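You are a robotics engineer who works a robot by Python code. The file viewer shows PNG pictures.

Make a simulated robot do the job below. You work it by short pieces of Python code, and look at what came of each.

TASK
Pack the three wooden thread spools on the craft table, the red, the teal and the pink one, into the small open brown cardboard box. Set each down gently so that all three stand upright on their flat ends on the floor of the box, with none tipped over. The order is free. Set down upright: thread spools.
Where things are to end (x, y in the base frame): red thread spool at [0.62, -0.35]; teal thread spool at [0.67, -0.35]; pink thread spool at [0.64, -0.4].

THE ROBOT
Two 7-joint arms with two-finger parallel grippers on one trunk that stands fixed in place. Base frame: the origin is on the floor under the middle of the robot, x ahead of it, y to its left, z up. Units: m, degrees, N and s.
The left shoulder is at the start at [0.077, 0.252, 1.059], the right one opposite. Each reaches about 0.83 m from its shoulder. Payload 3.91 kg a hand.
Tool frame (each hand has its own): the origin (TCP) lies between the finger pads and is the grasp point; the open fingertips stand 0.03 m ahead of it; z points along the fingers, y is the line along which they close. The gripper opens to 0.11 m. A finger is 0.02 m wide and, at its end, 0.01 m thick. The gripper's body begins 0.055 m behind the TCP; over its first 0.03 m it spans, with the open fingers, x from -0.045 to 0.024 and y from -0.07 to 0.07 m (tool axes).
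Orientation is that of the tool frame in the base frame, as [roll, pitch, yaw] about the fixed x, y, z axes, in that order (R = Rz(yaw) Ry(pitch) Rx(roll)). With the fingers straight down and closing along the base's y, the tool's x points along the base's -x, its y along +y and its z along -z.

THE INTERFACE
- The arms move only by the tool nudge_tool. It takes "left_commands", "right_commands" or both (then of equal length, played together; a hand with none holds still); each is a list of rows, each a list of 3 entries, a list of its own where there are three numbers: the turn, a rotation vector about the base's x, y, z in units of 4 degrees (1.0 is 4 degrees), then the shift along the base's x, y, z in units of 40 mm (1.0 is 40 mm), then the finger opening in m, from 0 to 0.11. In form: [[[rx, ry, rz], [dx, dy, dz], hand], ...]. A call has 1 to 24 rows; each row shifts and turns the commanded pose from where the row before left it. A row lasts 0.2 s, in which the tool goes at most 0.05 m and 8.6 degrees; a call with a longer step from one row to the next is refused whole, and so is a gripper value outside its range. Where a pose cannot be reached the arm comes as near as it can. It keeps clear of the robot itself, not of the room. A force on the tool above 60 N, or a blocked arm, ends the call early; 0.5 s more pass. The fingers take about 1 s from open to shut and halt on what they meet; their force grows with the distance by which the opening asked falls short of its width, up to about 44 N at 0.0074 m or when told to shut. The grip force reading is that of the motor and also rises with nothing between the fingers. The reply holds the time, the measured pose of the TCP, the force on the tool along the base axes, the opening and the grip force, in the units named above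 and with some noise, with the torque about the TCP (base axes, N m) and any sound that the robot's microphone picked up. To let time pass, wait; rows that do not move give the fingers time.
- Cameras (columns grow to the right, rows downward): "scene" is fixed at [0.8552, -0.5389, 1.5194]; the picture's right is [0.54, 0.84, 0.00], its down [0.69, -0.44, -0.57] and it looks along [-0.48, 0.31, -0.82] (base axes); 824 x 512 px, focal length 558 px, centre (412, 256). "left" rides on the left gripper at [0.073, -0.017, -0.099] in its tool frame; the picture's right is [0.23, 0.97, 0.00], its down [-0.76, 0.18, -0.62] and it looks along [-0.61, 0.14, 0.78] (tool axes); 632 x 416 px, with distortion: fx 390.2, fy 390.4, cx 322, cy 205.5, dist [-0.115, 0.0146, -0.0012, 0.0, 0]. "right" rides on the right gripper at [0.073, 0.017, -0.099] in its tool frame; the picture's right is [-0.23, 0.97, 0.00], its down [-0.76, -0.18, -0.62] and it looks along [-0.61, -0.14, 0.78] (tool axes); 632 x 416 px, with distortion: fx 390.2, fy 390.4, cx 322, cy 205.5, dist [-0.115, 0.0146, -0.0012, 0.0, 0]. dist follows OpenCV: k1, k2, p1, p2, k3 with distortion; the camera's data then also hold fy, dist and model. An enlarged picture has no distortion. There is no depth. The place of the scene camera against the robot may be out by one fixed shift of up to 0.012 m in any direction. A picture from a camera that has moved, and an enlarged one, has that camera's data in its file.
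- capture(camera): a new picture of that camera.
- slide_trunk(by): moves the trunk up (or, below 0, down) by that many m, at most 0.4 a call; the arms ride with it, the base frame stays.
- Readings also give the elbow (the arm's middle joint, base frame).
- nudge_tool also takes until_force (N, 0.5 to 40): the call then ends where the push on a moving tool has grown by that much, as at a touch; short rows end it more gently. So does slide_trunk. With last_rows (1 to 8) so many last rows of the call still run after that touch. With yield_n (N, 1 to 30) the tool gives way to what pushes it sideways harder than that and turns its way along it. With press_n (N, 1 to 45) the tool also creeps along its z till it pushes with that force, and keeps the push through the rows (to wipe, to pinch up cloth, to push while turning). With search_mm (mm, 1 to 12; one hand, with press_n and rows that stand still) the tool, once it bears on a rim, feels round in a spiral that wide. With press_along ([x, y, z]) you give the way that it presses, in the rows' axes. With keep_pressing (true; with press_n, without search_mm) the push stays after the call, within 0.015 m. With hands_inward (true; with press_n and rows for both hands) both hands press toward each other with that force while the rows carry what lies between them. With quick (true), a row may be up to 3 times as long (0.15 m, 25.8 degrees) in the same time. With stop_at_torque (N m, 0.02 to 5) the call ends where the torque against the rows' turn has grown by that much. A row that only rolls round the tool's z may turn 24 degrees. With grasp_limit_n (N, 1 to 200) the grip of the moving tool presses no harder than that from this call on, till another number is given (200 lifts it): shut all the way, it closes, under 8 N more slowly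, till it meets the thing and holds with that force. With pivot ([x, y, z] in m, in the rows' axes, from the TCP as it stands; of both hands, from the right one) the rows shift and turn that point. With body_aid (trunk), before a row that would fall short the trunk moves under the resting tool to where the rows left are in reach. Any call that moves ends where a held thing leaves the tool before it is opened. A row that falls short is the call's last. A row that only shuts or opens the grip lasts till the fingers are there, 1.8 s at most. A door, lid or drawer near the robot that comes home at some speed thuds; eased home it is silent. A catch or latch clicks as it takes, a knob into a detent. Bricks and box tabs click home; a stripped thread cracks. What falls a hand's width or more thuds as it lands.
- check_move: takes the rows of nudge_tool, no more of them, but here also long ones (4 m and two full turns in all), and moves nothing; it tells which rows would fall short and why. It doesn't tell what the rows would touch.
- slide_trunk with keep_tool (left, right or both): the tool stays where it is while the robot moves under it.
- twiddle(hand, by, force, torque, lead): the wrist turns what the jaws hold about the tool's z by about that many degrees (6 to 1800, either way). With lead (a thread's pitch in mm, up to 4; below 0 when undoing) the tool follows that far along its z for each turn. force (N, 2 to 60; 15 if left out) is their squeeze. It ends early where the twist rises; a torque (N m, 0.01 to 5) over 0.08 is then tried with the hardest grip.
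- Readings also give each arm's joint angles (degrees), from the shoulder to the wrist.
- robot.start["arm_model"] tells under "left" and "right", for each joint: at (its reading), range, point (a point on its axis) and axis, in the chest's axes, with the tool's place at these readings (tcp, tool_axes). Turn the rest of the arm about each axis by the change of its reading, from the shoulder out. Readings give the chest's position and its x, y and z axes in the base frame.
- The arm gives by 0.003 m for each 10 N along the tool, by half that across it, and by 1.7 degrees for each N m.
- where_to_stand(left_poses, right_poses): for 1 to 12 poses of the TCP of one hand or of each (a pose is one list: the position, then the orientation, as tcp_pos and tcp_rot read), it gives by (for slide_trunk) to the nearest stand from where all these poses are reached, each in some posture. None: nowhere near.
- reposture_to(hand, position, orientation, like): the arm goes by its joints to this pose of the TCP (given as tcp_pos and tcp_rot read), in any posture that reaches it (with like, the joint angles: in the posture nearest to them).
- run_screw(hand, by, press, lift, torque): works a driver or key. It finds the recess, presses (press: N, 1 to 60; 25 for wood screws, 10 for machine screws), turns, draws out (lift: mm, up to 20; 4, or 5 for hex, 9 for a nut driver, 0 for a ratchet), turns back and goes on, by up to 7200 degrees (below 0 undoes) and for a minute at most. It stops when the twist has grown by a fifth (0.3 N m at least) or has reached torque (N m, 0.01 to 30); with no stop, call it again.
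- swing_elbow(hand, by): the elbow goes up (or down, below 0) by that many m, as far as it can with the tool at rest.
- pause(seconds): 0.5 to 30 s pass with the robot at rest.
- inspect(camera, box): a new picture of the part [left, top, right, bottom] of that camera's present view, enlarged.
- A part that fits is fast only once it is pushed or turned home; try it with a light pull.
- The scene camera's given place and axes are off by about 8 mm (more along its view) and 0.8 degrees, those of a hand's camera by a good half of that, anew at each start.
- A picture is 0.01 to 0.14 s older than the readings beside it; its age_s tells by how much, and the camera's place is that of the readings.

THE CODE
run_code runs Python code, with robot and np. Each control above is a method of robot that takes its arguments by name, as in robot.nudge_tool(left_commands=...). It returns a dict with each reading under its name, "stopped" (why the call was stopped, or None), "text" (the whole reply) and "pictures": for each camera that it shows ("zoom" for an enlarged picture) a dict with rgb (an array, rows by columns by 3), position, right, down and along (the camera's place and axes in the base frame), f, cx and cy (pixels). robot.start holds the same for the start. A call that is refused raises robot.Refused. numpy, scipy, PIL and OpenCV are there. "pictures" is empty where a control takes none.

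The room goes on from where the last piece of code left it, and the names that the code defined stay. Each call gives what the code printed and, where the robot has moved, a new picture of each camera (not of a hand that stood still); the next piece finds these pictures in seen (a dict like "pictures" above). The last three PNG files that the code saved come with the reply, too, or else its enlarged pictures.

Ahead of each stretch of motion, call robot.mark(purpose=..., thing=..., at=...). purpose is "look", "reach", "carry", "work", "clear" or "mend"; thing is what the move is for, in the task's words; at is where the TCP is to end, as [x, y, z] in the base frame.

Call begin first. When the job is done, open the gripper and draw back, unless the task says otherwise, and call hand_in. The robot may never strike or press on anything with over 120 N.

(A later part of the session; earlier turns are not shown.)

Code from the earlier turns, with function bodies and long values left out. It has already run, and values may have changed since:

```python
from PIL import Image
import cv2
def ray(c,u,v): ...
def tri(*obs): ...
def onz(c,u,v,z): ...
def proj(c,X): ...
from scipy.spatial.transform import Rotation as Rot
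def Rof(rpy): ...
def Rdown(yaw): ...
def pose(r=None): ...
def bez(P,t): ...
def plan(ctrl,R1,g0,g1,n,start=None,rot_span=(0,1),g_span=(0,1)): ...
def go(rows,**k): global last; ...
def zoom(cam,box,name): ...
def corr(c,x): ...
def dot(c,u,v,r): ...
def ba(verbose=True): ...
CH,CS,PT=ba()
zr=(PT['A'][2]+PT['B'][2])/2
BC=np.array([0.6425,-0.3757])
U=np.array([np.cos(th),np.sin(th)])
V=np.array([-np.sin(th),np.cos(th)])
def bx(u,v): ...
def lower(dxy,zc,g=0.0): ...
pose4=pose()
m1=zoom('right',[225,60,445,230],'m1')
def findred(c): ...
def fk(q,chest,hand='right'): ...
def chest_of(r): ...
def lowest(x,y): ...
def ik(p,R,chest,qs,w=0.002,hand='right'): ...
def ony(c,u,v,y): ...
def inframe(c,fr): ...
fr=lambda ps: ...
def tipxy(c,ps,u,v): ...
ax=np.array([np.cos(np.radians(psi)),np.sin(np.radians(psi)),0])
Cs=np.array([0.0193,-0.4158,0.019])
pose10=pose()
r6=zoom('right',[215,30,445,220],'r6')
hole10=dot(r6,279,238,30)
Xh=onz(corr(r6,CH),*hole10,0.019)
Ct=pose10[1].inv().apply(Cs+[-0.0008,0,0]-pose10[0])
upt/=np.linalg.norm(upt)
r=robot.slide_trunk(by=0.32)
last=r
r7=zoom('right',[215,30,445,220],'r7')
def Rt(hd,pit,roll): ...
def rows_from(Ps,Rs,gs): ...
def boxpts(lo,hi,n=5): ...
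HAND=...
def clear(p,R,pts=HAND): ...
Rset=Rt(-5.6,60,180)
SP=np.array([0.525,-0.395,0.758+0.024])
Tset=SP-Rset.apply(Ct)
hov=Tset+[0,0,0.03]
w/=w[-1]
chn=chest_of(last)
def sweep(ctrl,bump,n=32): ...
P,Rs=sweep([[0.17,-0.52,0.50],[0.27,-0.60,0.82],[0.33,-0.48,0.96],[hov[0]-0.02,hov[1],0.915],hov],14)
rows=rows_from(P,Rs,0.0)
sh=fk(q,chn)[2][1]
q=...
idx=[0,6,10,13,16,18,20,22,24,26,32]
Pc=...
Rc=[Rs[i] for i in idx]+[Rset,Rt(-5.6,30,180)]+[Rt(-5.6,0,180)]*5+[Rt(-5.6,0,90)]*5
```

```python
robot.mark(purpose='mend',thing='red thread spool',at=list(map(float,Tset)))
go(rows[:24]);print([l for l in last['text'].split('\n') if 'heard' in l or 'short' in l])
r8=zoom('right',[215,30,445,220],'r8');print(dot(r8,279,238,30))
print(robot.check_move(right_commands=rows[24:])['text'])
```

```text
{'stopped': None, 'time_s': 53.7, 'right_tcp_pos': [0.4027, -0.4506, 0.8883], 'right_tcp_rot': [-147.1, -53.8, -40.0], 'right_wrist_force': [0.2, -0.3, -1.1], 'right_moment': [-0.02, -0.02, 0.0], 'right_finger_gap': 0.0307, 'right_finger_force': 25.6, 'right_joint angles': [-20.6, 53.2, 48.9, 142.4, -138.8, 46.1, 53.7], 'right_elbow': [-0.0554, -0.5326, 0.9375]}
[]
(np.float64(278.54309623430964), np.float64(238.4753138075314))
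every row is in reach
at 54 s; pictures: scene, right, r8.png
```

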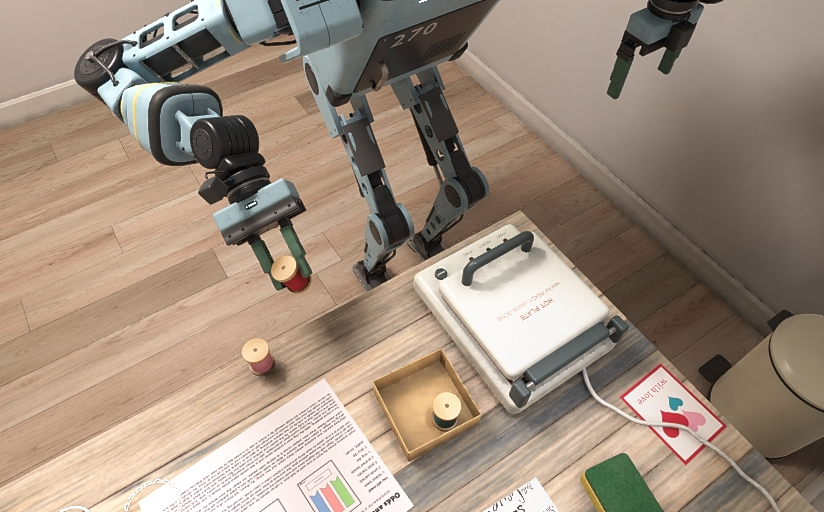

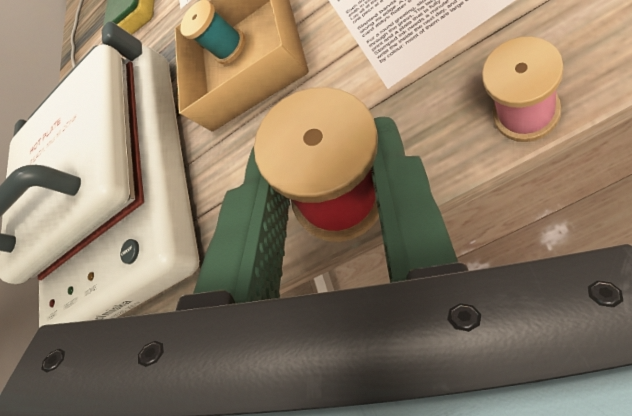

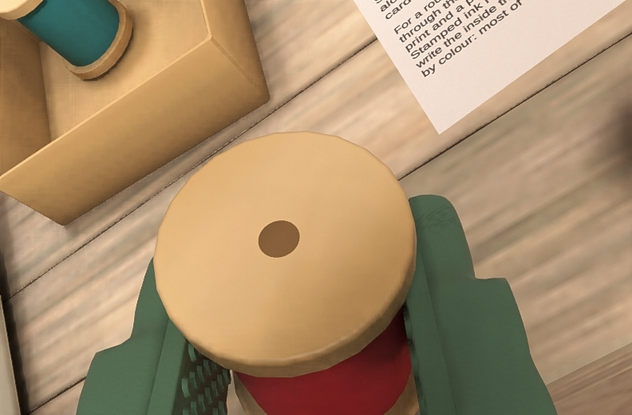

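```python
idx=[24,26,28,30,32]
Pc=[P[i] for i in idx]+[Tset,[0.515,-0.395,0.798],[0.52,-0.395,0.805],[0.523,-0.395,0.81],[0.525,-0.395,0.812],[0.525,-0.395,0.875],[0.62,-0.353,0.875],[0.62,-0.353,0.815],[0.62,-0.353,0.88],[0.456,-0.542,0.88],[0.456,-0.542,0.812],[0.456,-0.542,0.88],[0.64,-0.4,0.88],[0.64,-0.4,0.815]]
Rc=[Rs[i] for i in idx]+[Rset,Rt(-5.6,45,180),Rt(-5.6,30,180),Rt(-5.6,15,180)]+[Rt(-5.6,0,180)]*5+[Rt(-5.6,0,90)]*5
txt=robot.check_move(right_commands=rows_from([np.array(p) for p in Pc],Rc,0.0))['text'];print(txt)
if txt=='every row is in reach':
    go(rows[24:]);pose11=pose()
    r9=zoom('right',[215,60,445,260],'r9')
    r10=zoom('scene',[290,290,430,400],'r10')
```

```text
every row is in reach
{'stopped': None, 'time_s': 55.8, 'right_tcp_pos': [0.5087, -0.3944, 0.8232], 'right_tcp_rot': [179.8, -60.2, -5.5], 'right_wrist_force': [-1.0, -1.1, -0.1], 'right_moment': [0.0, 0.0, 0.0], 'right_finger_gap': 0.0307, 'right_finger_force': 26.4, 'right_joint angles': [23.7, 47.0, 2.1, 129.4, -163.8, 59.1, 37.7], 'right_elbow': [0.0755, -0.4972, 0.8315]}
at 56 s; pictures: scene, right, r9.png, r10.png
```

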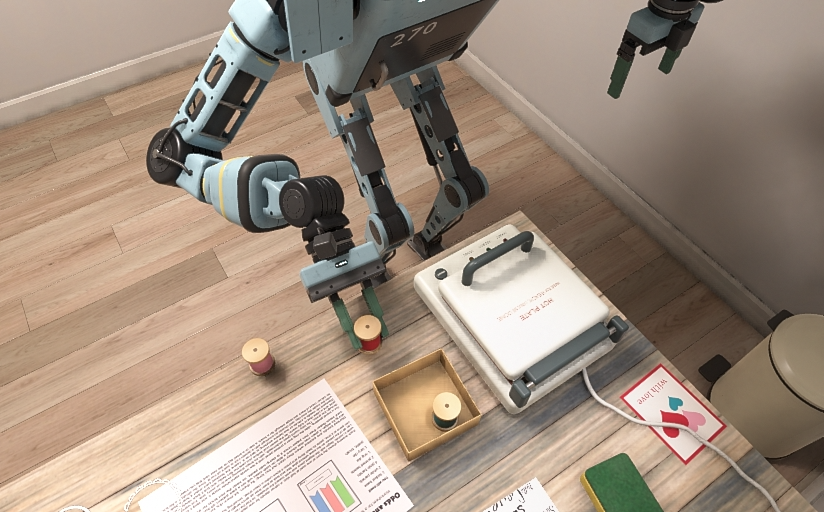

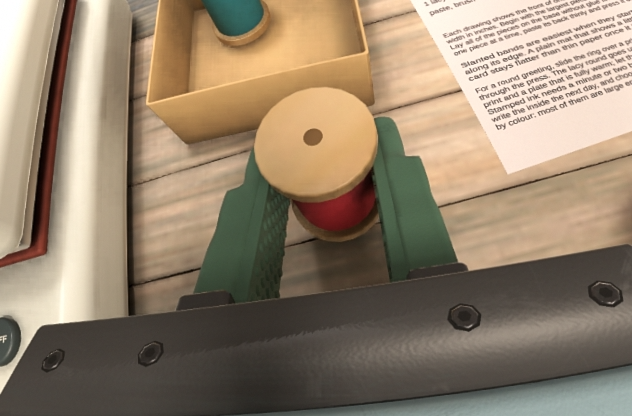

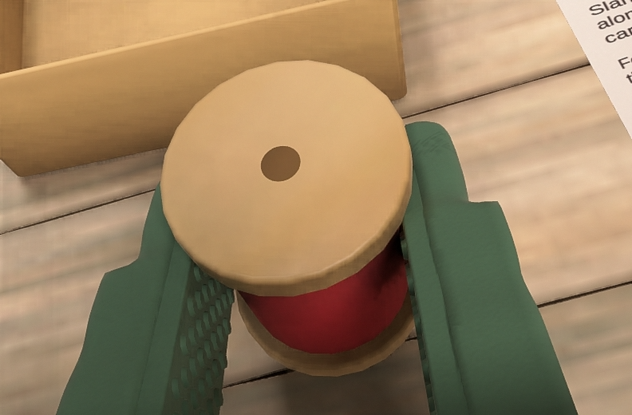

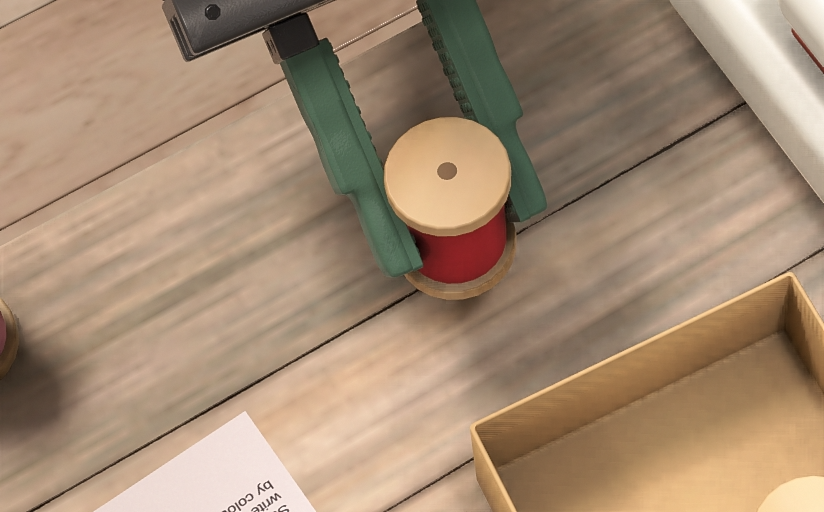

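```python
X,e=tri((corr(r9,CH),*dot(r9,281,163,28)),(corr(r10,CS),*dot(r10,447,171,15)));print(X,e)
def overlay(c,C,tops,name):
    im=np.ascontiguousarray(c['rgb']).copy();cc=corr(c,C)
    for X in tops:
      for dz in(0,-0.048):
        for a in np.linspace(0,2*np.pi,60):
            uv=proj(cc,X+[0.019*np.cos(a),0.019*np.sin(a),dz]);cv2.circle(im,(int(round(uv[0])),int(round(uv[1]))),1,(0,0,255),-1)
    Image.fromarray(im).save(name+'.png')
overlay(r9,CH,[X],'ov1');overlay(r10,CS,[X],'ov2')
print(robot.check_move(right_commands=[[[0,0,0],[0,0,-0.25],0.0]]*4)['text'])
```

```text
[ 0.5246 -0.3951  0.8365] [np.float64(0.001178166248023549), np.float64(0.0011781662480233952)]
every row is in reach
at 56 s; pictures: scene, ov1.png, ov2.png
```

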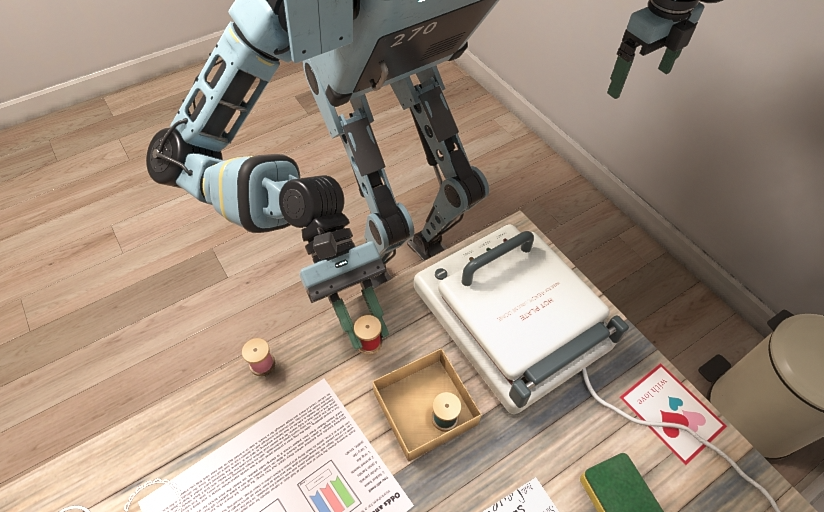

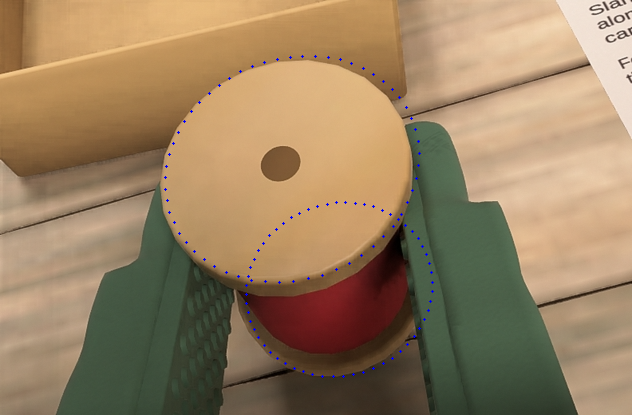

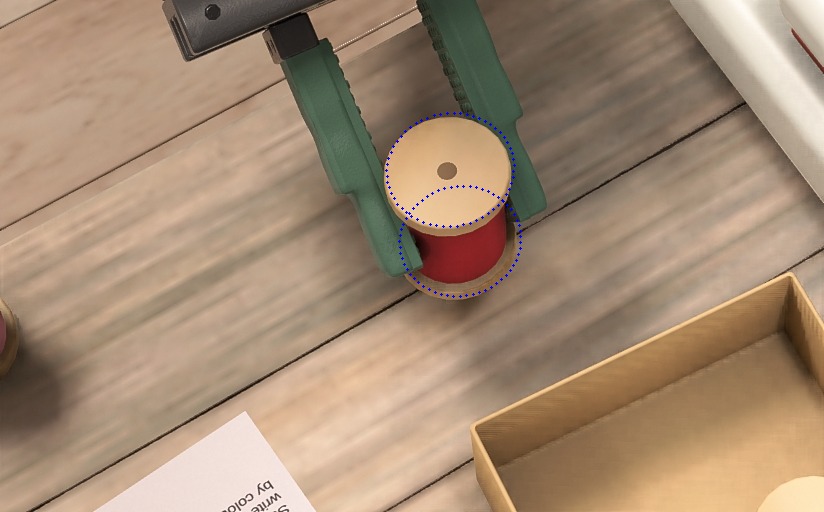

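```python
lower([0,0],0.7925)
pose12=pose()
r10=zoom('scene',[290,290,430,400],'r10');r9=zoom('right',[215,60,445,260],'r9')
```

```text
{'stopped': "stopped in row 8 (right hand): the force on the tool changed by as much as was asked; the commanded pose now lies on the row's line, as far along as the tool got", 'time_s': 58.1, 'right_tcp_pos': [0.5078, -0.395, 0.7944], 'right_tcp_rot': [-180.0, -60.1, -5.7], 'right_wrist_force': [-1.5, 0.4, -0.3], 'right_moment': [0.02, 0.01, -0.06], 'right_finger_gap': 0.0307, 'right_finger_force': 25.8, 'right_joint angles': [23.4, 30.1, 8.6, 126.7, -163.6, 59.1, 19.3], 'right_elbow': [0.0624, -0.4221, 0.7762]}
at 58 s; pictures: scene, right, r10.png, r9.png
```

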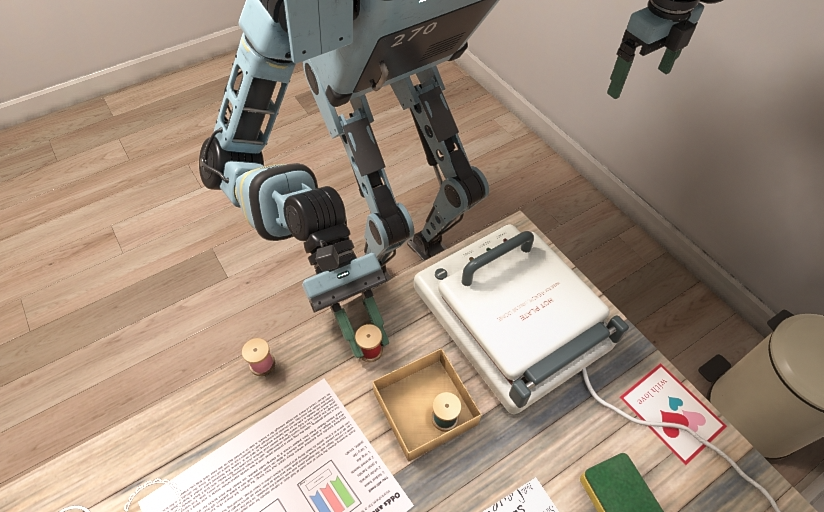

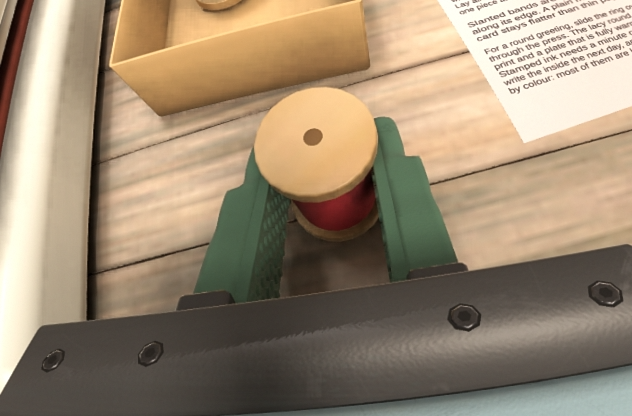

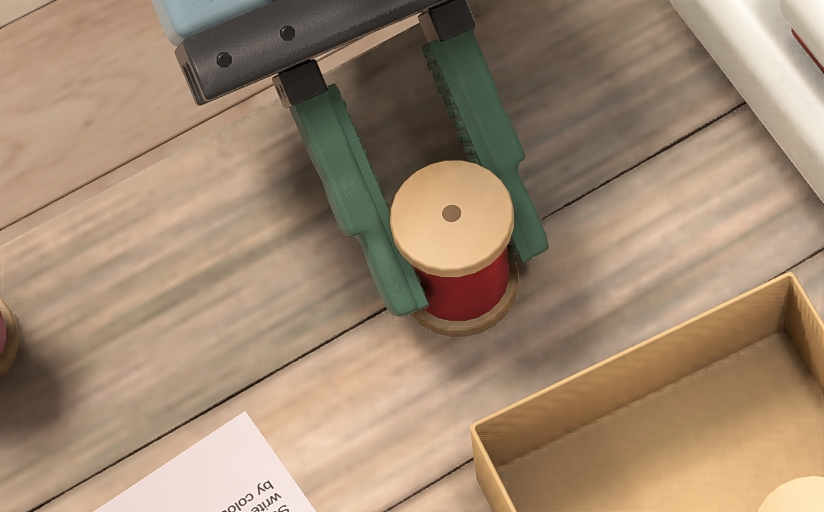

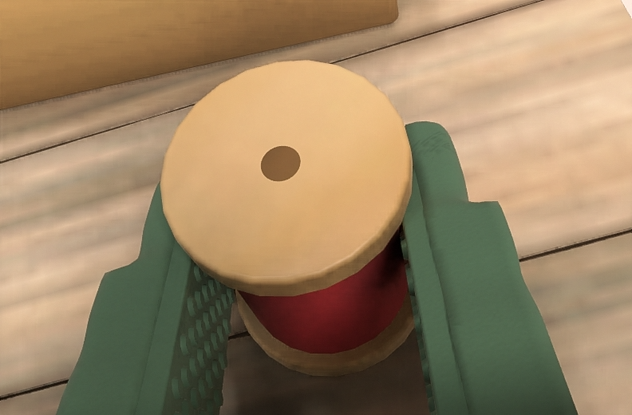

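```python
X,e=tri((corr(r9,CH),*dot(r9,281,163,28)),(corr(r10,CS),*dot(r10,452,213,15)));print(X,e,onz(corr(r10,CS),*dot(r10,452,213,15),0.807),pose12[0]+pose12[1].apply(Ct))
p=pose()[0];tg=np.array([0.5245,-0.3965,0.811]);n=11
u=np.linspace(0,1,n+1);a=0.6*(3*u**2-2*u**3)+0.4*u
Pq=[p+np.array([(tg-p)[0]*s,(tg-p)[1]*s,(tg-p)[2]*np.sin(s*np.pi/2)]) for s in a]
Rq=[pose()[1]]+[Rt(-5.6,60*(1-s),180) for s in a[1:]]
rows=[[[0,0,0],[0,0,0],0.068]]+rows_from(Pq,Rq,0.068)
txt=robot.check_move(right_commands=rows)['text'];print(txt)
if txt=='every row is in reach':
    robot.mark(purpose='mend',thing='red thread spool',at=list(map(float,tg)))
    go(rows);pose13=pose()
    r11=zoom('right',[215,60,445,260],'r11')
```

```text
[ 0.5233 -0.3949  0.8063] [np.float64(0.0012365361026287452), np.float64(0.0012365361026288014)] [ 0.5236 -0.3963  0.807 ] [ 0.5241 -0.3966  0.7855]
every row is in reach
{'stopped': None, 'time_s': 61.3, 'right_tcp_pos': [0.5246, -0.3955, 0.8116], 'right_tcp_rot': [179.9, 0.0, -5.5], 'right_wrist_force': [-0.5, 0.5, -0.1], 'right_moment': [-0.01, -0.03, -0.04], 'right_finger_gap': 0.0674, 'right_finger_force': 0.1, 'right_joint angles': [73.0, 48.1, -27.4, 95.8, -120.5, 111.7, 29.7], 'right_elbow': [0.2471, -0.4895, 0.9032]}
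at 61 s; pictures: scene, right, r11.png
```

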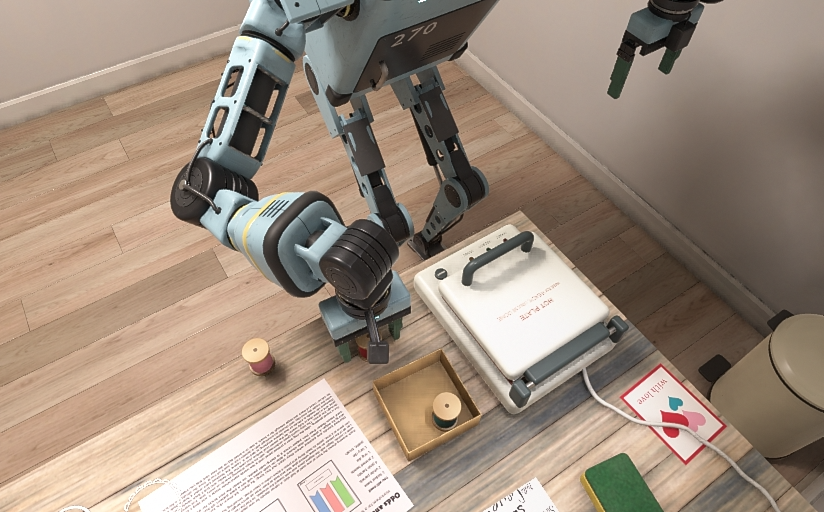

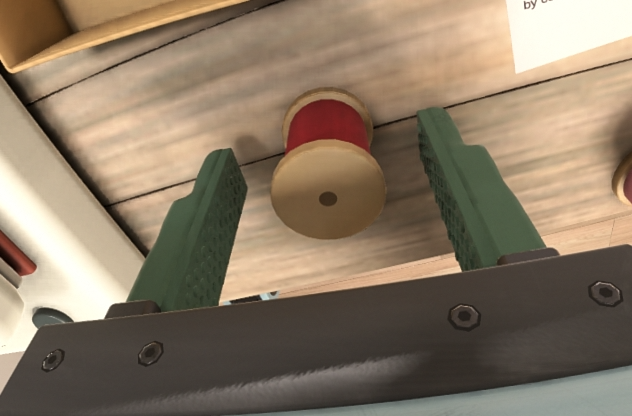

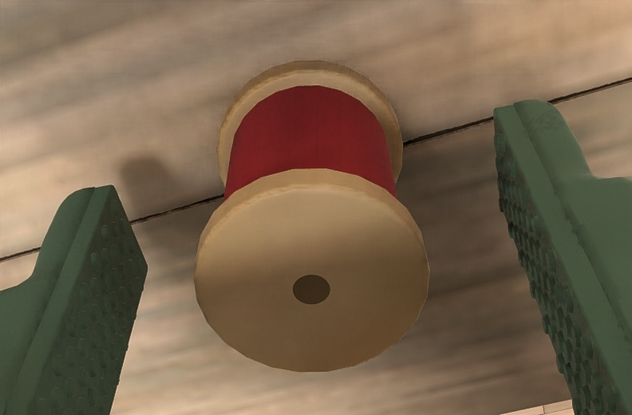

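```python
tips=[tipxy(r11,pose13,*uv) for uv in [(494,108),(113,184),(148,266)]];print(tips)
ci=inframe(corr(r11,CH),fr(pose13));hl=dot(r11,311,289,28)
for dz in(0.003,0.005,0.007):
    print(dz,onz(ci,*hl,dz),np.linalg.norm(onz(ci,194,278,dz+0.002)-onz(ci,430,272,dz+0.002)))
ci=inframe(corr(m1,CH),fr(pose4));print('first red grip',onz(ci,*dot(m1,295,287,30),0.015))
```

```text
[array([0.0109, 0.0318, 0.03  ]), array([ 0.0109, -0.037 ,  0.03  ]), array([-0.0079, -0.0369,  0.03  ])]
0.003 [-0.0002 -0.0025  0.003 ] 0.037561078177565335
0.005 [-0.0017 -0.0028  0.005 ] 0.03830063940806897
0.007 [-0.0032 -0.0031  0.007 ] 0.039040200638572595
first red grip [-0.0011 -0.0017  0.015 ]
at 61 s; pictures: none, as the robot has not moved
```

```python
robot.mark(purpose='reach',thing='red thread spool',at=[0.5228,-0.3953,0.811])
go([[[0,0,0],[-0.0018/0.04,0.0002/0.04,0],0.05],[[0,0,0],[0,0,0],0.0]],grasp_limit_n=26)
assert 0.033<last['right_finger_gap']<0.040
a1=zoom('right',[215,60,445,260],'a1');print(dot(a1,311,280,40))
p=pose()[0];zg=p[2];t=bx(-0.025,0.018);print(t)
Rb=Rt(-5.6,0,180)
rows,P=plan([[p[0],p[1],0.865],[p[0]-0.003,p[1],0.885],[t[0],t[1],0.885],[t[0],t[1],0.875],[t[0],t[1],0.853]],Rb,0,0,14)
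txt=robot.check_move(right_commands=rows+[[[0,0,0],[0,0,-0.5],0.0]]*2)['text'];print(txt);print(P)
if txt=='every row is in reach':
    robot.mark(purpose='carry',thing='red thread spool',at=[float(t[0]),float(t[1]),float(zg+0.003)])
    go(rows);pose14=pose()
    a2=zoom('right',[215,60,445,260],'a2');print(dot(a2,311,280,40))
    a3=zoom('scene',[360,340,500,470],'a3')
```

```text
{'stopped': None, 'time_s': 62.6, 'right_tcp_pos': [0.5234, -0.3951, 0.8103], 'right_tcp_rot': [179.9, 0.0, -5.5], 'right_wrist_force': [-0.9, 0.2, 0.2], 'right_moment': [-0.01, -0.01, -0.01], 'right_finger_gap': 0.0367, 'right_finger_force': 23.1, 'right_joint angles': [73.6, 49.4, -29.1, 96.3, -119.0, 110.6, 30.5], 'right_elbow': [0.2442, -0.4931, 0.9089]}
(np.float64(308.4096774193548), np.float64(280.0978494623656))
[ 0.6194 -0.3553]
every row is in reach
[[ 0.5234 -0.3951  0.8103]
 [ 0.5234 -0.3951  0.815 ]
 [ 0.5234 -0.3951  0.823 ]
 [ 0.5239 -0.3948  0.8336]
 [ 0.5261 -0.3938  0.8461]
 [ 0.5322 -0.3911  0.8588]
 [ 0.5433 -0.3865  0.8685]
 [ 0.557  -0.3808  0.8743]
 [ 0.5716 -0.3748  0.8771]
 [ 0.5859 -0.3689  0.8777]
 [ 0.5991 -0.3635  0.8763]
 [ 0.6104 -0.359   0.8725]
 [ 0.6176 -0.3561  0.8654]
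 [ 0.6193 -0.3554  0.8577]
 [ 0.6194 -0.3553  0.853 ]]
{'stopped': None, 'time_s': 65.8, 'right_tcp_pos': [0.619, -0.3533, 0.8531], 'right_tcp_rot': [179.9, 0.0, -5.5], 'right_wrist_force': [1.2, 0.6, -1.6], 'right_moment': [0.03, 0.01, 0.02], 'right_finger_gap': 0.0367, 'right_finger_force': 22.8, 'right_joint angles': [103.5, 41.9, -59.7, 72.3, -109.0, 101.9, 30.1], 'right_elbow': [0.3313, -0.4556, 0.9887]}
(np.float64(308.006734006734), np.float64(280.0482603815937))
at 66 s; pictures: scene, right, a1.png, a2.png, a3.png
```

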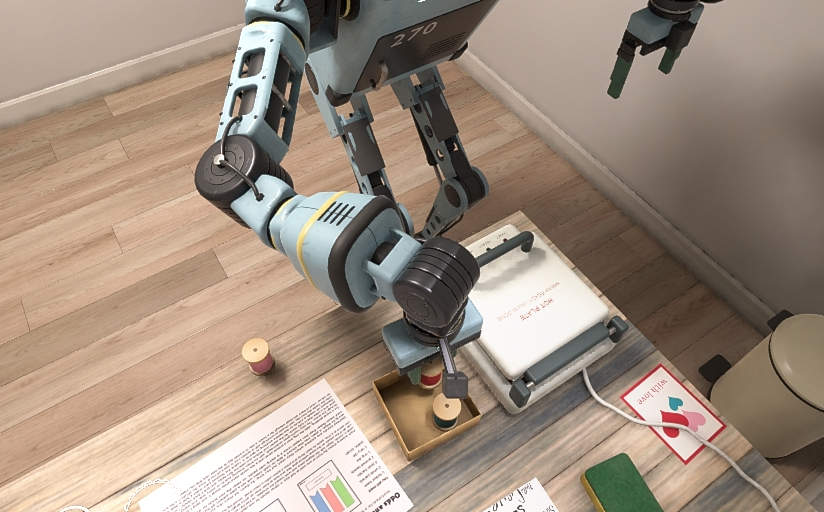

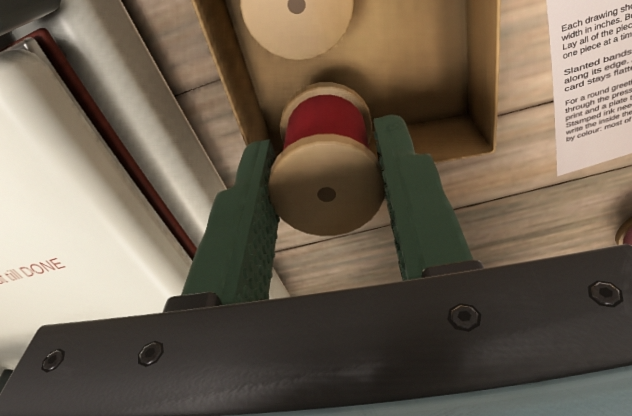

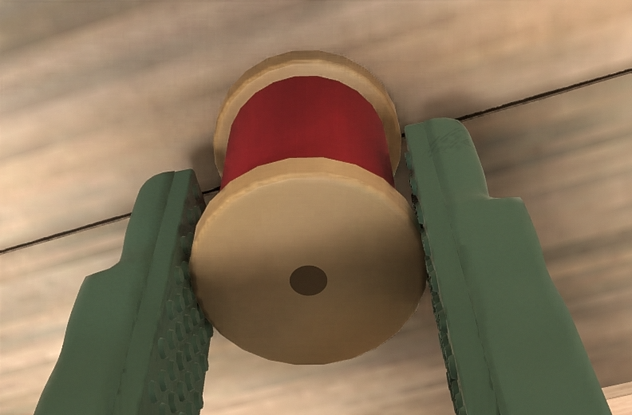

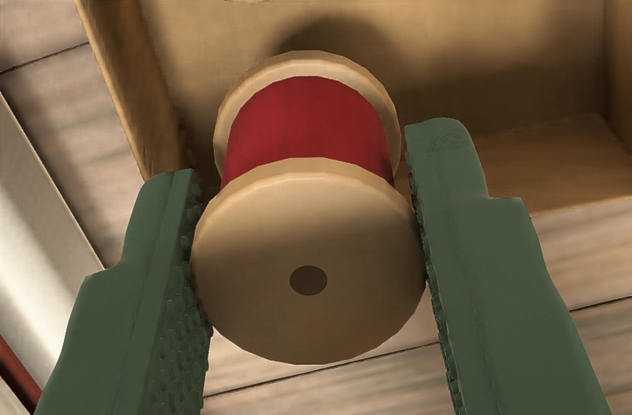

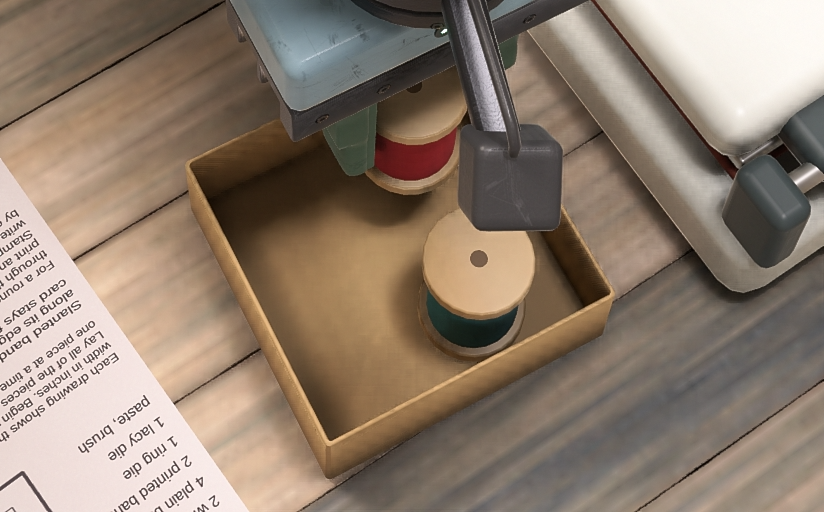

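```python
X=onz(corr(a3,CS),415,86,0.807+pose14[0][2]-zg);uu,vv=(X[:2]-BC)@U,(X[:2]-BC)@V;print(X,uu,vv)
c=corr(a2,CH);Xh=onz(c,308,280,X[2]);w=[onz(c,u_,v_,zr) for u_,v_ in[(74,0),(145,181)]]
gap=[(q_-Xh)[:2]@V for q_ in w];print('spool axis to outer wall',gap)
dv=min(0.0185-vv,np.mean(gap)-0.0362);du=-0.025-uu;print(du,dv)
assert abs(dv)<0.006 and abs(du)<0.005
lower(du*U+dv*V,zg+0.003)
a4=zoom('right',[150,0,500,260],'a4');a5=zoom('scene',[360,340,500,470],'a5')
```

```text
[ 0.6208 -0.3553  0.8498] -0.023547492332341796 0.018229657375149803
spool axis to outer wall [np.float64(0.037351915360983236), np.float64(0.0372810647790062)]
-0.0014525076676582052 0.0002703426248501957
{'stopped': "stopped in row 10 (right hand): the force on the tool changed by as much as was asked; the commanded pose now lies on the row's line, as far along as the tool got", 'time_s': 69.0, 'right_tcp_pos': [0.6188, -0.3553, 0.8155], 'right_tcp_rot': [179.9, 0.0, -5.5], 'right_wrist_force': [-1.0, -0.5, 0.4], 'right_moment': [-0.01, -0.02, -0.02], 'right_finger_gap': 0.0367, 'right_finger_force': 22.9, 'right_joint angles': [100.0, 41.9, -60.5, 72.0, -110.3, 97.8, 29.9], 'right_elbow': [0.3268, -0.4532, 0.9725]}
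at 69 s; pictures: scene, right, a4.png, a5.png
```

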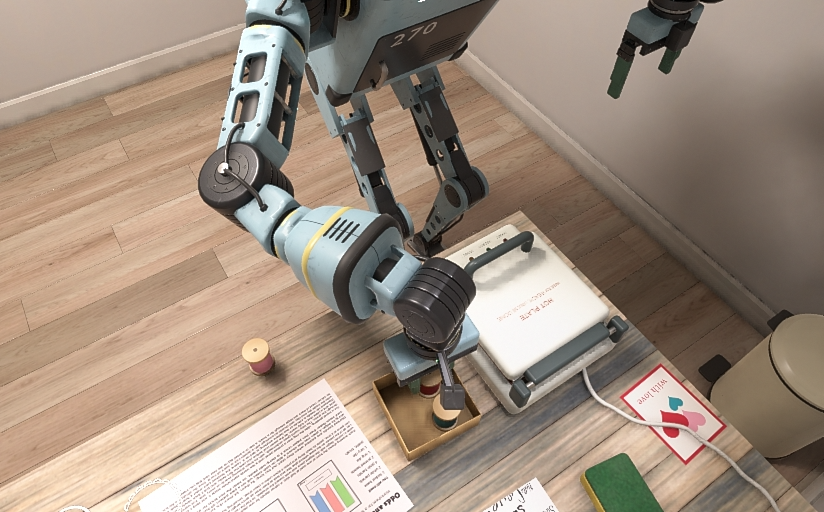

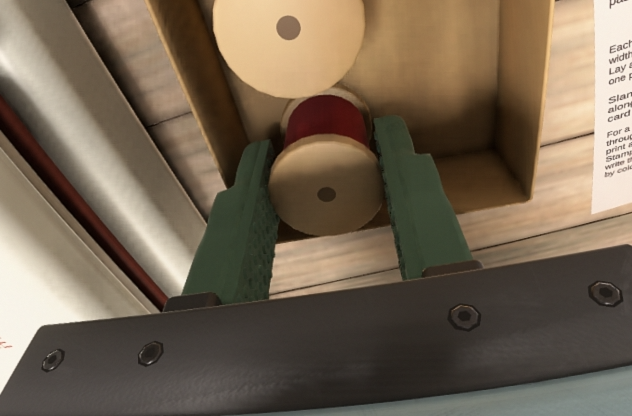

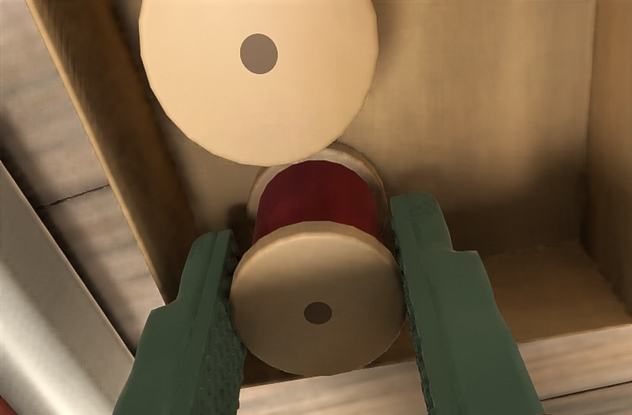

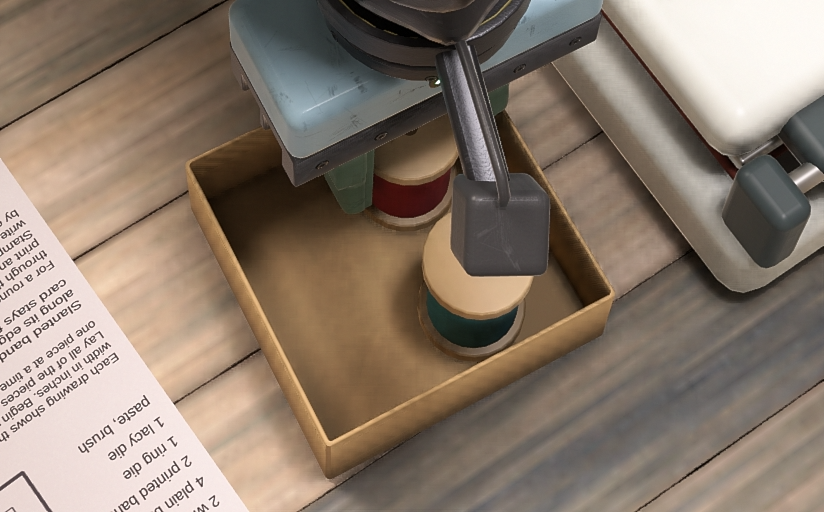

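```python
p=pose()[0];tg=[0.4562,-0.542,0.811]
Rp=Rt(-5.6,0,125)
rows,P=plan([[p[0],p[1],0.885],[p[0]+0.008,p[1]+0.008,0.895],[0.54,-0.45,0.885],[tg[0]-0.008,tg[1]-0.008,0.895],[tg[0],tg[1],0.885],tg],Rp,0.044,0.062,18,g_span=(0.3,0.5),rot_span=(0.27,0.8))
print(P)
ext=rows_from([np.array(x) for x in[tg,[tg[0],tg[1],0.875],[0.64,-0.403,0.875],[0.64,-0.403,0.812]]],[Rp,Rp,Rt(-5.6,0,90),Rt(-5.6,0,90)],0.0)
txt=robot.check_move(right_commands=rows+ext)['text'];print(txt,max(np.linalg.norm(r_[0])*4 for r_ in rows))
assert txt=='every row is in reach'
robot.mark(purpose='clear',thing='red thread spool',at=list(map(float,p)))
go([[[0,0,0],[0,0,0],0.044]])
assert last['right_finger_gap']>0.0415
robot.mark(purpose='reach',thing='pink thread spool',at=tg)
go(rows);pose15=pose()
b1=zoom('right',[215,60,445,260],'b1');b2=zoom('scene',[360,340,500,470],'b2')
```

```text
[[ 0.6188 -0.3553  0.8155]
 [ 0.6188 -0.3553  0.8227]
 [ 0.6189 -0.3553  0.8341]
 [ 0.6182 -0.3562  0.8493]
 [ 0.6136 -0.3617  0.866 ]
 [ 0.6023 -0.3752  0.8772]
 [ 0.5876 -0.3923  0.8828]
 [ 0.5715 -0.411   0.8857]
 [ 0.5545 -0.4306  0.8871]
 [ 0.537  -0.4505  0.8874]
 [ 0.5195 -0.4704  0.8869]
 [ 0.5024 -0.4898  0.8851]
 [ 0.4861 -0.5083  0.8817]
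 [ 0.4713 -0.5249  0.8751]
 [ 0.4605 -0.5371  0.8621]
 [ 0.4567 -0.5414  0.8448]
 [ 0.4561 -0.542   0.8296]
 [ 0.4562 -0.542   0.8182]
 [ 0.4562 -0.542   0.811 ]]
every row is in reach 7.200529903823631
{'stopped': None, 'time_s': 69.5, 'right_tcp_pos': [0.6188, -0.3553, 0.8154], 'right_tcp_rot': [179.9, 0.0, -5.5], 'right_wrist_force': [0.4, 0.6, -0.1], 'right_mean force': [-0.08, -0.13, 0.26], 'right_moment': [0.0, 0.02, -0.02], 'right_finger_gap': 0.0442, 'right_finger_force': 0.1, 'right_joint angles': [99.9, 41.9, -60.5, 72.0, -110.3, 97.8, 29.9], 'right_elbow': [0.3268, -0.4532, 0.9725]}
{'stopped': None, 'time_s': 73.5, 'right_tcp_pos': [0.4556, -0.5404, 0.8092], 'right_tcp_rot': [-179.8, -0.2, -61.0], 'right_wrist_force': [-0.3, -0.6, -0.4], 'right_moment': [0.0, -0.01, 0.01], 'right_finger_gap': 0.062, 'right_finger_force': 0.1, 'right_joint angles': [80.5, 80.3, -52.5, 94.5, -96.9, 86.3, 73.1], 'right_elbow': [0.1461, -0.5763, 1.0216]}
at 74 s; pictures: scene, right, b1.png, b2.png
```

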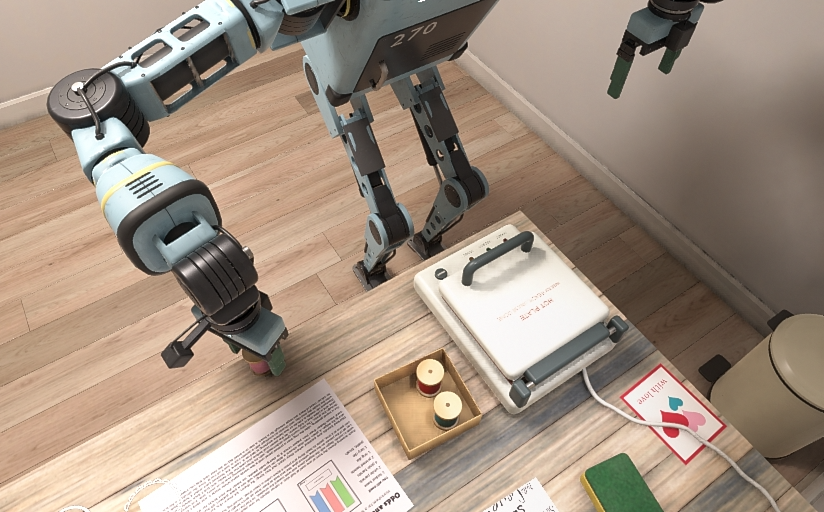

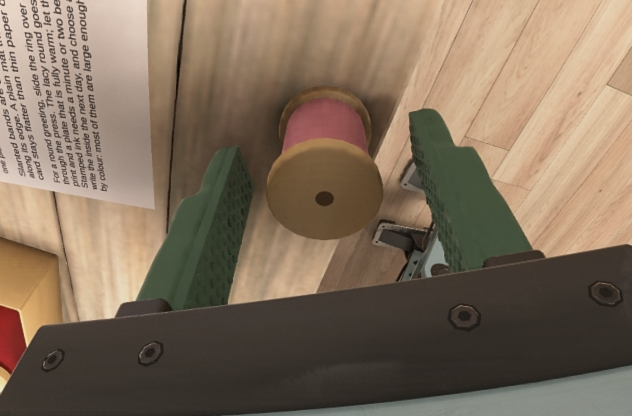

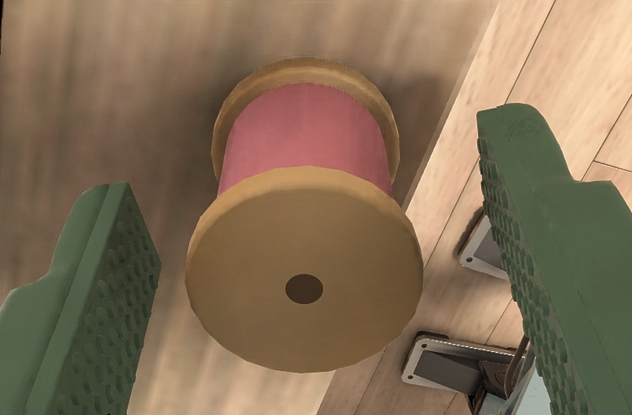

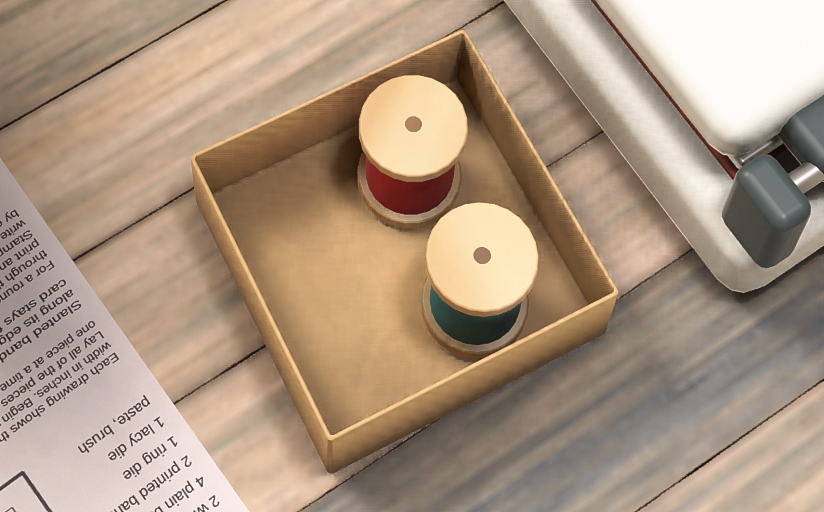

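```python
c=corr(b2,CS);K=np.array([onz(c,u_,v_,zr) for u_,v_ in[(192,156),(464,30),(618,292),(330,440)]]);print(K)
BC=K.mean(0)[:2];print(BC)
for nm,uv in[('red',(413,124)),('teal',(482,255))]:
    X=onz(c,*dot(b2,*uv,15),0.8105);print(nm,X,(X[:2]-BC)@U,(X[:2]-BC)@V)
d=pose()[1].apply([-0.0015,-0.0005,0])
go([[[0,0,0],list(map(float,d/0.04)),0.05],[[0,0,0],[0,0,0],0.0]],grasp_limit_n=26)
assert 0.033<last['right_finger_gap']<0.040
a1=zoom('right',[215,60,445,260],'a1');print(dot(a1,308,280,40))
p=pose()[0];zg=p[2];t=bx(0.0005,-0.0265);print(t)
Rb=Rt(-5.6,0,90)
rows,P=plan([[p[0],p[1],0.87],[p[0]+0.01,p[1]+0.005,0.885],[t[0]-0.01,t[1]-0.02,0.885],[t[0],t[1],0.888],[t[0],t[1],0.862]],Rb,0,0,20,rot_span=(0.2,0.9))
txt=robot.check_move(right_commands=rows+[[[0,0,0],[0,0,-0.65],0.0]]*2)['text'];print(txt);print(P)
if txt=='every row is in reach':
    robot.mark(purpose='carry',thing='pink thread spool',at=[float(t[0]),float(t[1]),float(zg+0.004)])
    go(rows);pose16=pose()
    a2=zoom('right',[215,60,445,260],'a2');print(dot(a2,308,280,40))
    a3=zoom('scene',[360,340,500,470],'a3')
```

```text
[[ 0.5818 -0.4218  0.7979]
 [ 0.5938 -0.3139  0.7979]
 [ 0.7021 -0.3253  0.7979]
 [ 0.6905 -0.4338  0.7979]]
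[ 0.642  -0.3737]
red [ 0.6182 -0.3531  0.8105] -0.02570658678221922 0.018226399174049966
teal [ 0.6698 -0.3599  0.8105] 0.026292480767913327 0.016479416064637667
{'stopped': None, 'time_s': 74.8, 'right_tcp_pos': [0.4542, -0.5404, 0.8102], 'right_tcp_rot': [-179.8, -0.2, -61.0], 'right_wrist_force': [-0.3, -0.3, -0.2], 'right_moment': [0.03, 0.04, -0.03], 'right_finger_gap': 0.0368, 'right_finger_force': 25.1, 'right_joint angles': [80.4, 80.5, -52.5, 94.8, -96.9, 86.2, 73.3], 'right_elbow': [0.1482, -0.5745, 1.0191]}
(np.float64(307.49240780911066), np.float64(282.0780911062907))
[ 0.64   -0.4001]
every row is in reach
[[ 0.4542 -0.5404  0.8102]
 [ 0.4542 -0.5404  0.8152]
 [ 0.4545 -0.5402  0.8231]
 [ 0.4559 -0.5394  0.8334]
 [ 0.4598 -0.5368  0.845 ]
 [ 0.4679 -0.5313  0.8557]
 [ 0.4793 -0.5235  0.8638]
 [ 0.4927 -0.5141  0.8695]
 [ 0.5073 -0.5038  0.8737]
 [ 0.5224 -0.4929  0.8768]
 [ 0.5379 -0.4817  0.8791]
 [ 0.5534 -0.4703  0.8806]
 [ 0.5685 -0.459   0.8817]
 [ 0.5831 -0.4479  0.8821]
 [ 0.5968 -0.4373  0.8821]
 [ 0.6094 -0.4273  0.8815]
 [ 0.6206 -0.4181  0.8802]
 [ 0.63   -0.41    0.8778]
 [ 0.6369 -0.4036  0.8735]
 [ 0.6397 -0.4005  0.867 ]
 [ 0.64   -0.4001  0.862 ]]
{'stopped': None, 'time_s': 79.1, 'right_tcp_pos': [0.6404, -0.3991, 0.862], 'right_tcp_rot': [179.8, 0.1, -95.2], 'right_wrist_force': [0.3, 0.2, -0.4], 'right_moment': [-0.01, 0.01, -0.02], 'right_finger_gap': 0.0365, 'right_finger_force': 24.8, 'right_joint angles': [104.6, 39.9, -55.1, 60.8, -113.6, 102.9, 109.3], 'right_elbow': [0.3408, -0.4467, 0.9941]}
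(np.float64(307.4591057797165), np.float64(282.06543075245366))
at 79 s; pictures: scene, right, a1.png, a2.png, a3.png
```

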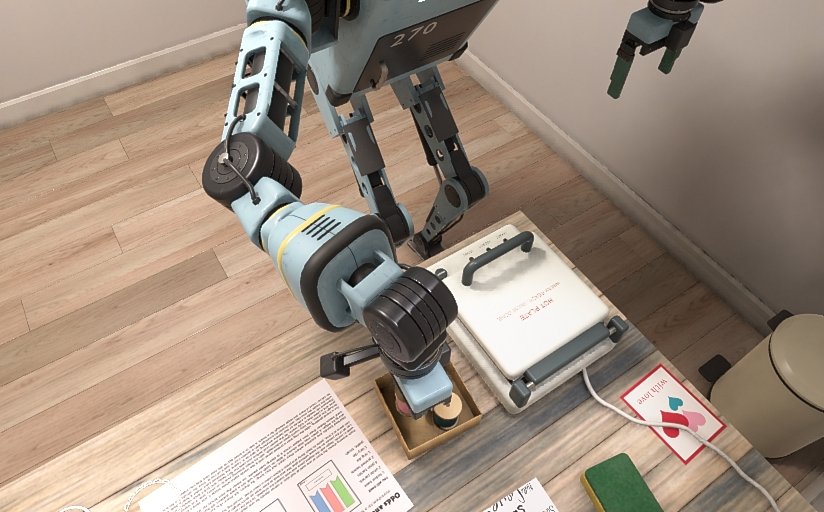

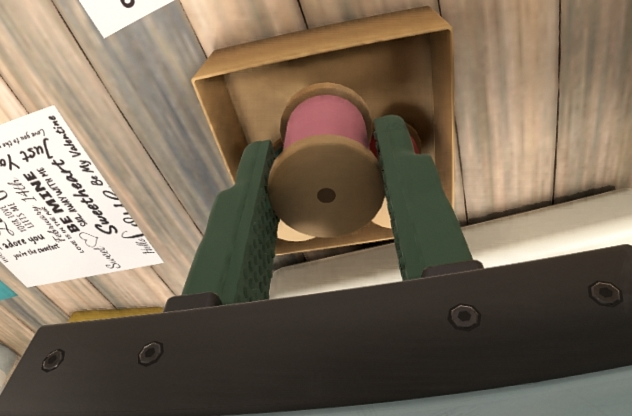

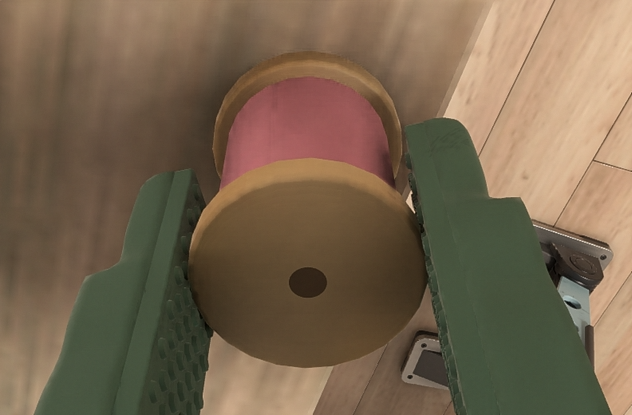

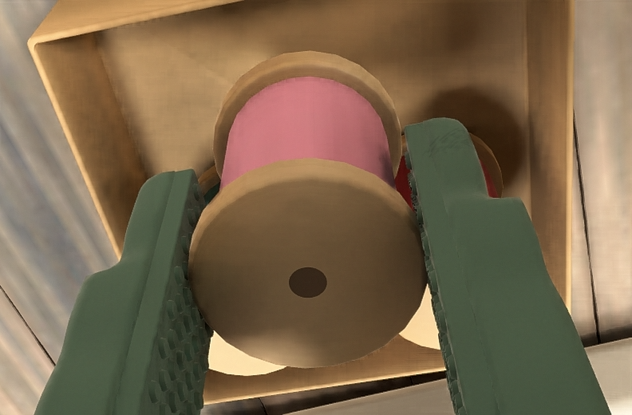

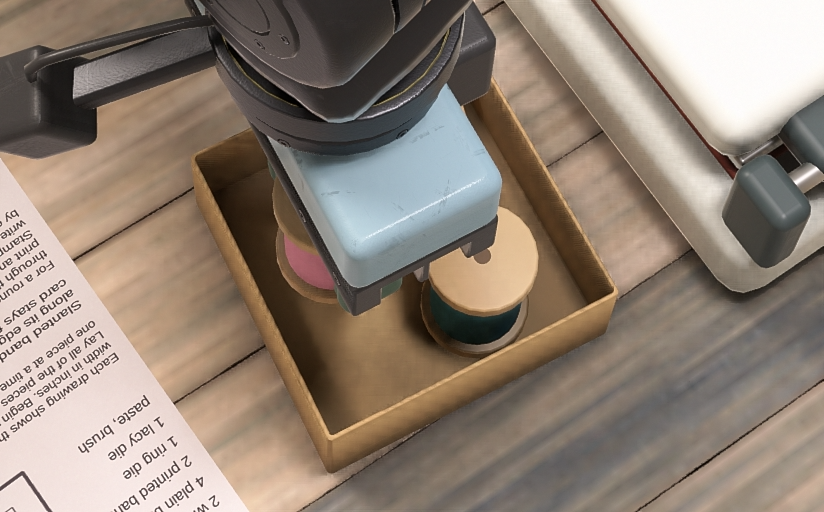

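```python
c=corr(seen['right'],CH);Xh=onz(c,326.5,195,0.807+pose16[0][2]-zg)
D=onz(c,191,79,zr);A_=onz(c,452,26,zr);mid=(D+A_)/2
uu=(Xh-mid)[:2]@U;vv=(Xh-mid)[:2]@V-0.0548;print(Xh,D,A_,uu,vv)
du=0.0-uu;dv=-0.0265-vv;print(du,dv)
assert abs(du)<0.005 and abs(dv)<0.005
lower(du*U+dv*V,zg+0.004)
a4=zoom('right',[150,0,500,260],'a4');a5=zoom('scene',[360,340,500,470],'a5')
```

```text
[ 0.6416 -0.3989  0.8588] [ 0.6922 -0.4327  0.7979] [ 0.5821 -0.4206  0.7979] 0.0016950853863170667 -0.026785075912416564
-0.0016950853863170667 0.00028507591241656513
{'stopped': "stopped in row 12 (right hand): the force on the tool changed by as much as was asked; the commanded pose now lies on the row's line, as far along as the tool got", 'time_s': 82.8, 'right_tcp_pos': [0.6393, -0.4009, 0.8136], 'right_tcp_rot': [179.8, 0.1, -95.2], 'right_wrist_force': [0.2, -0.3, -0.2], 'right_moment': [-0.01, -0.02, 0.0], 'right_finger_gap': 0.0365, 'right_finger_force': 24.7, 'right_joint angles': [100.2, 39.7, -55.8, 60.1, -114.4, 97.8, 108.8], 'right_elbow': [0.337, -0.4459, 0.9754]}
at 83 s; pictures: scene, right, a4.png, a5.png
```

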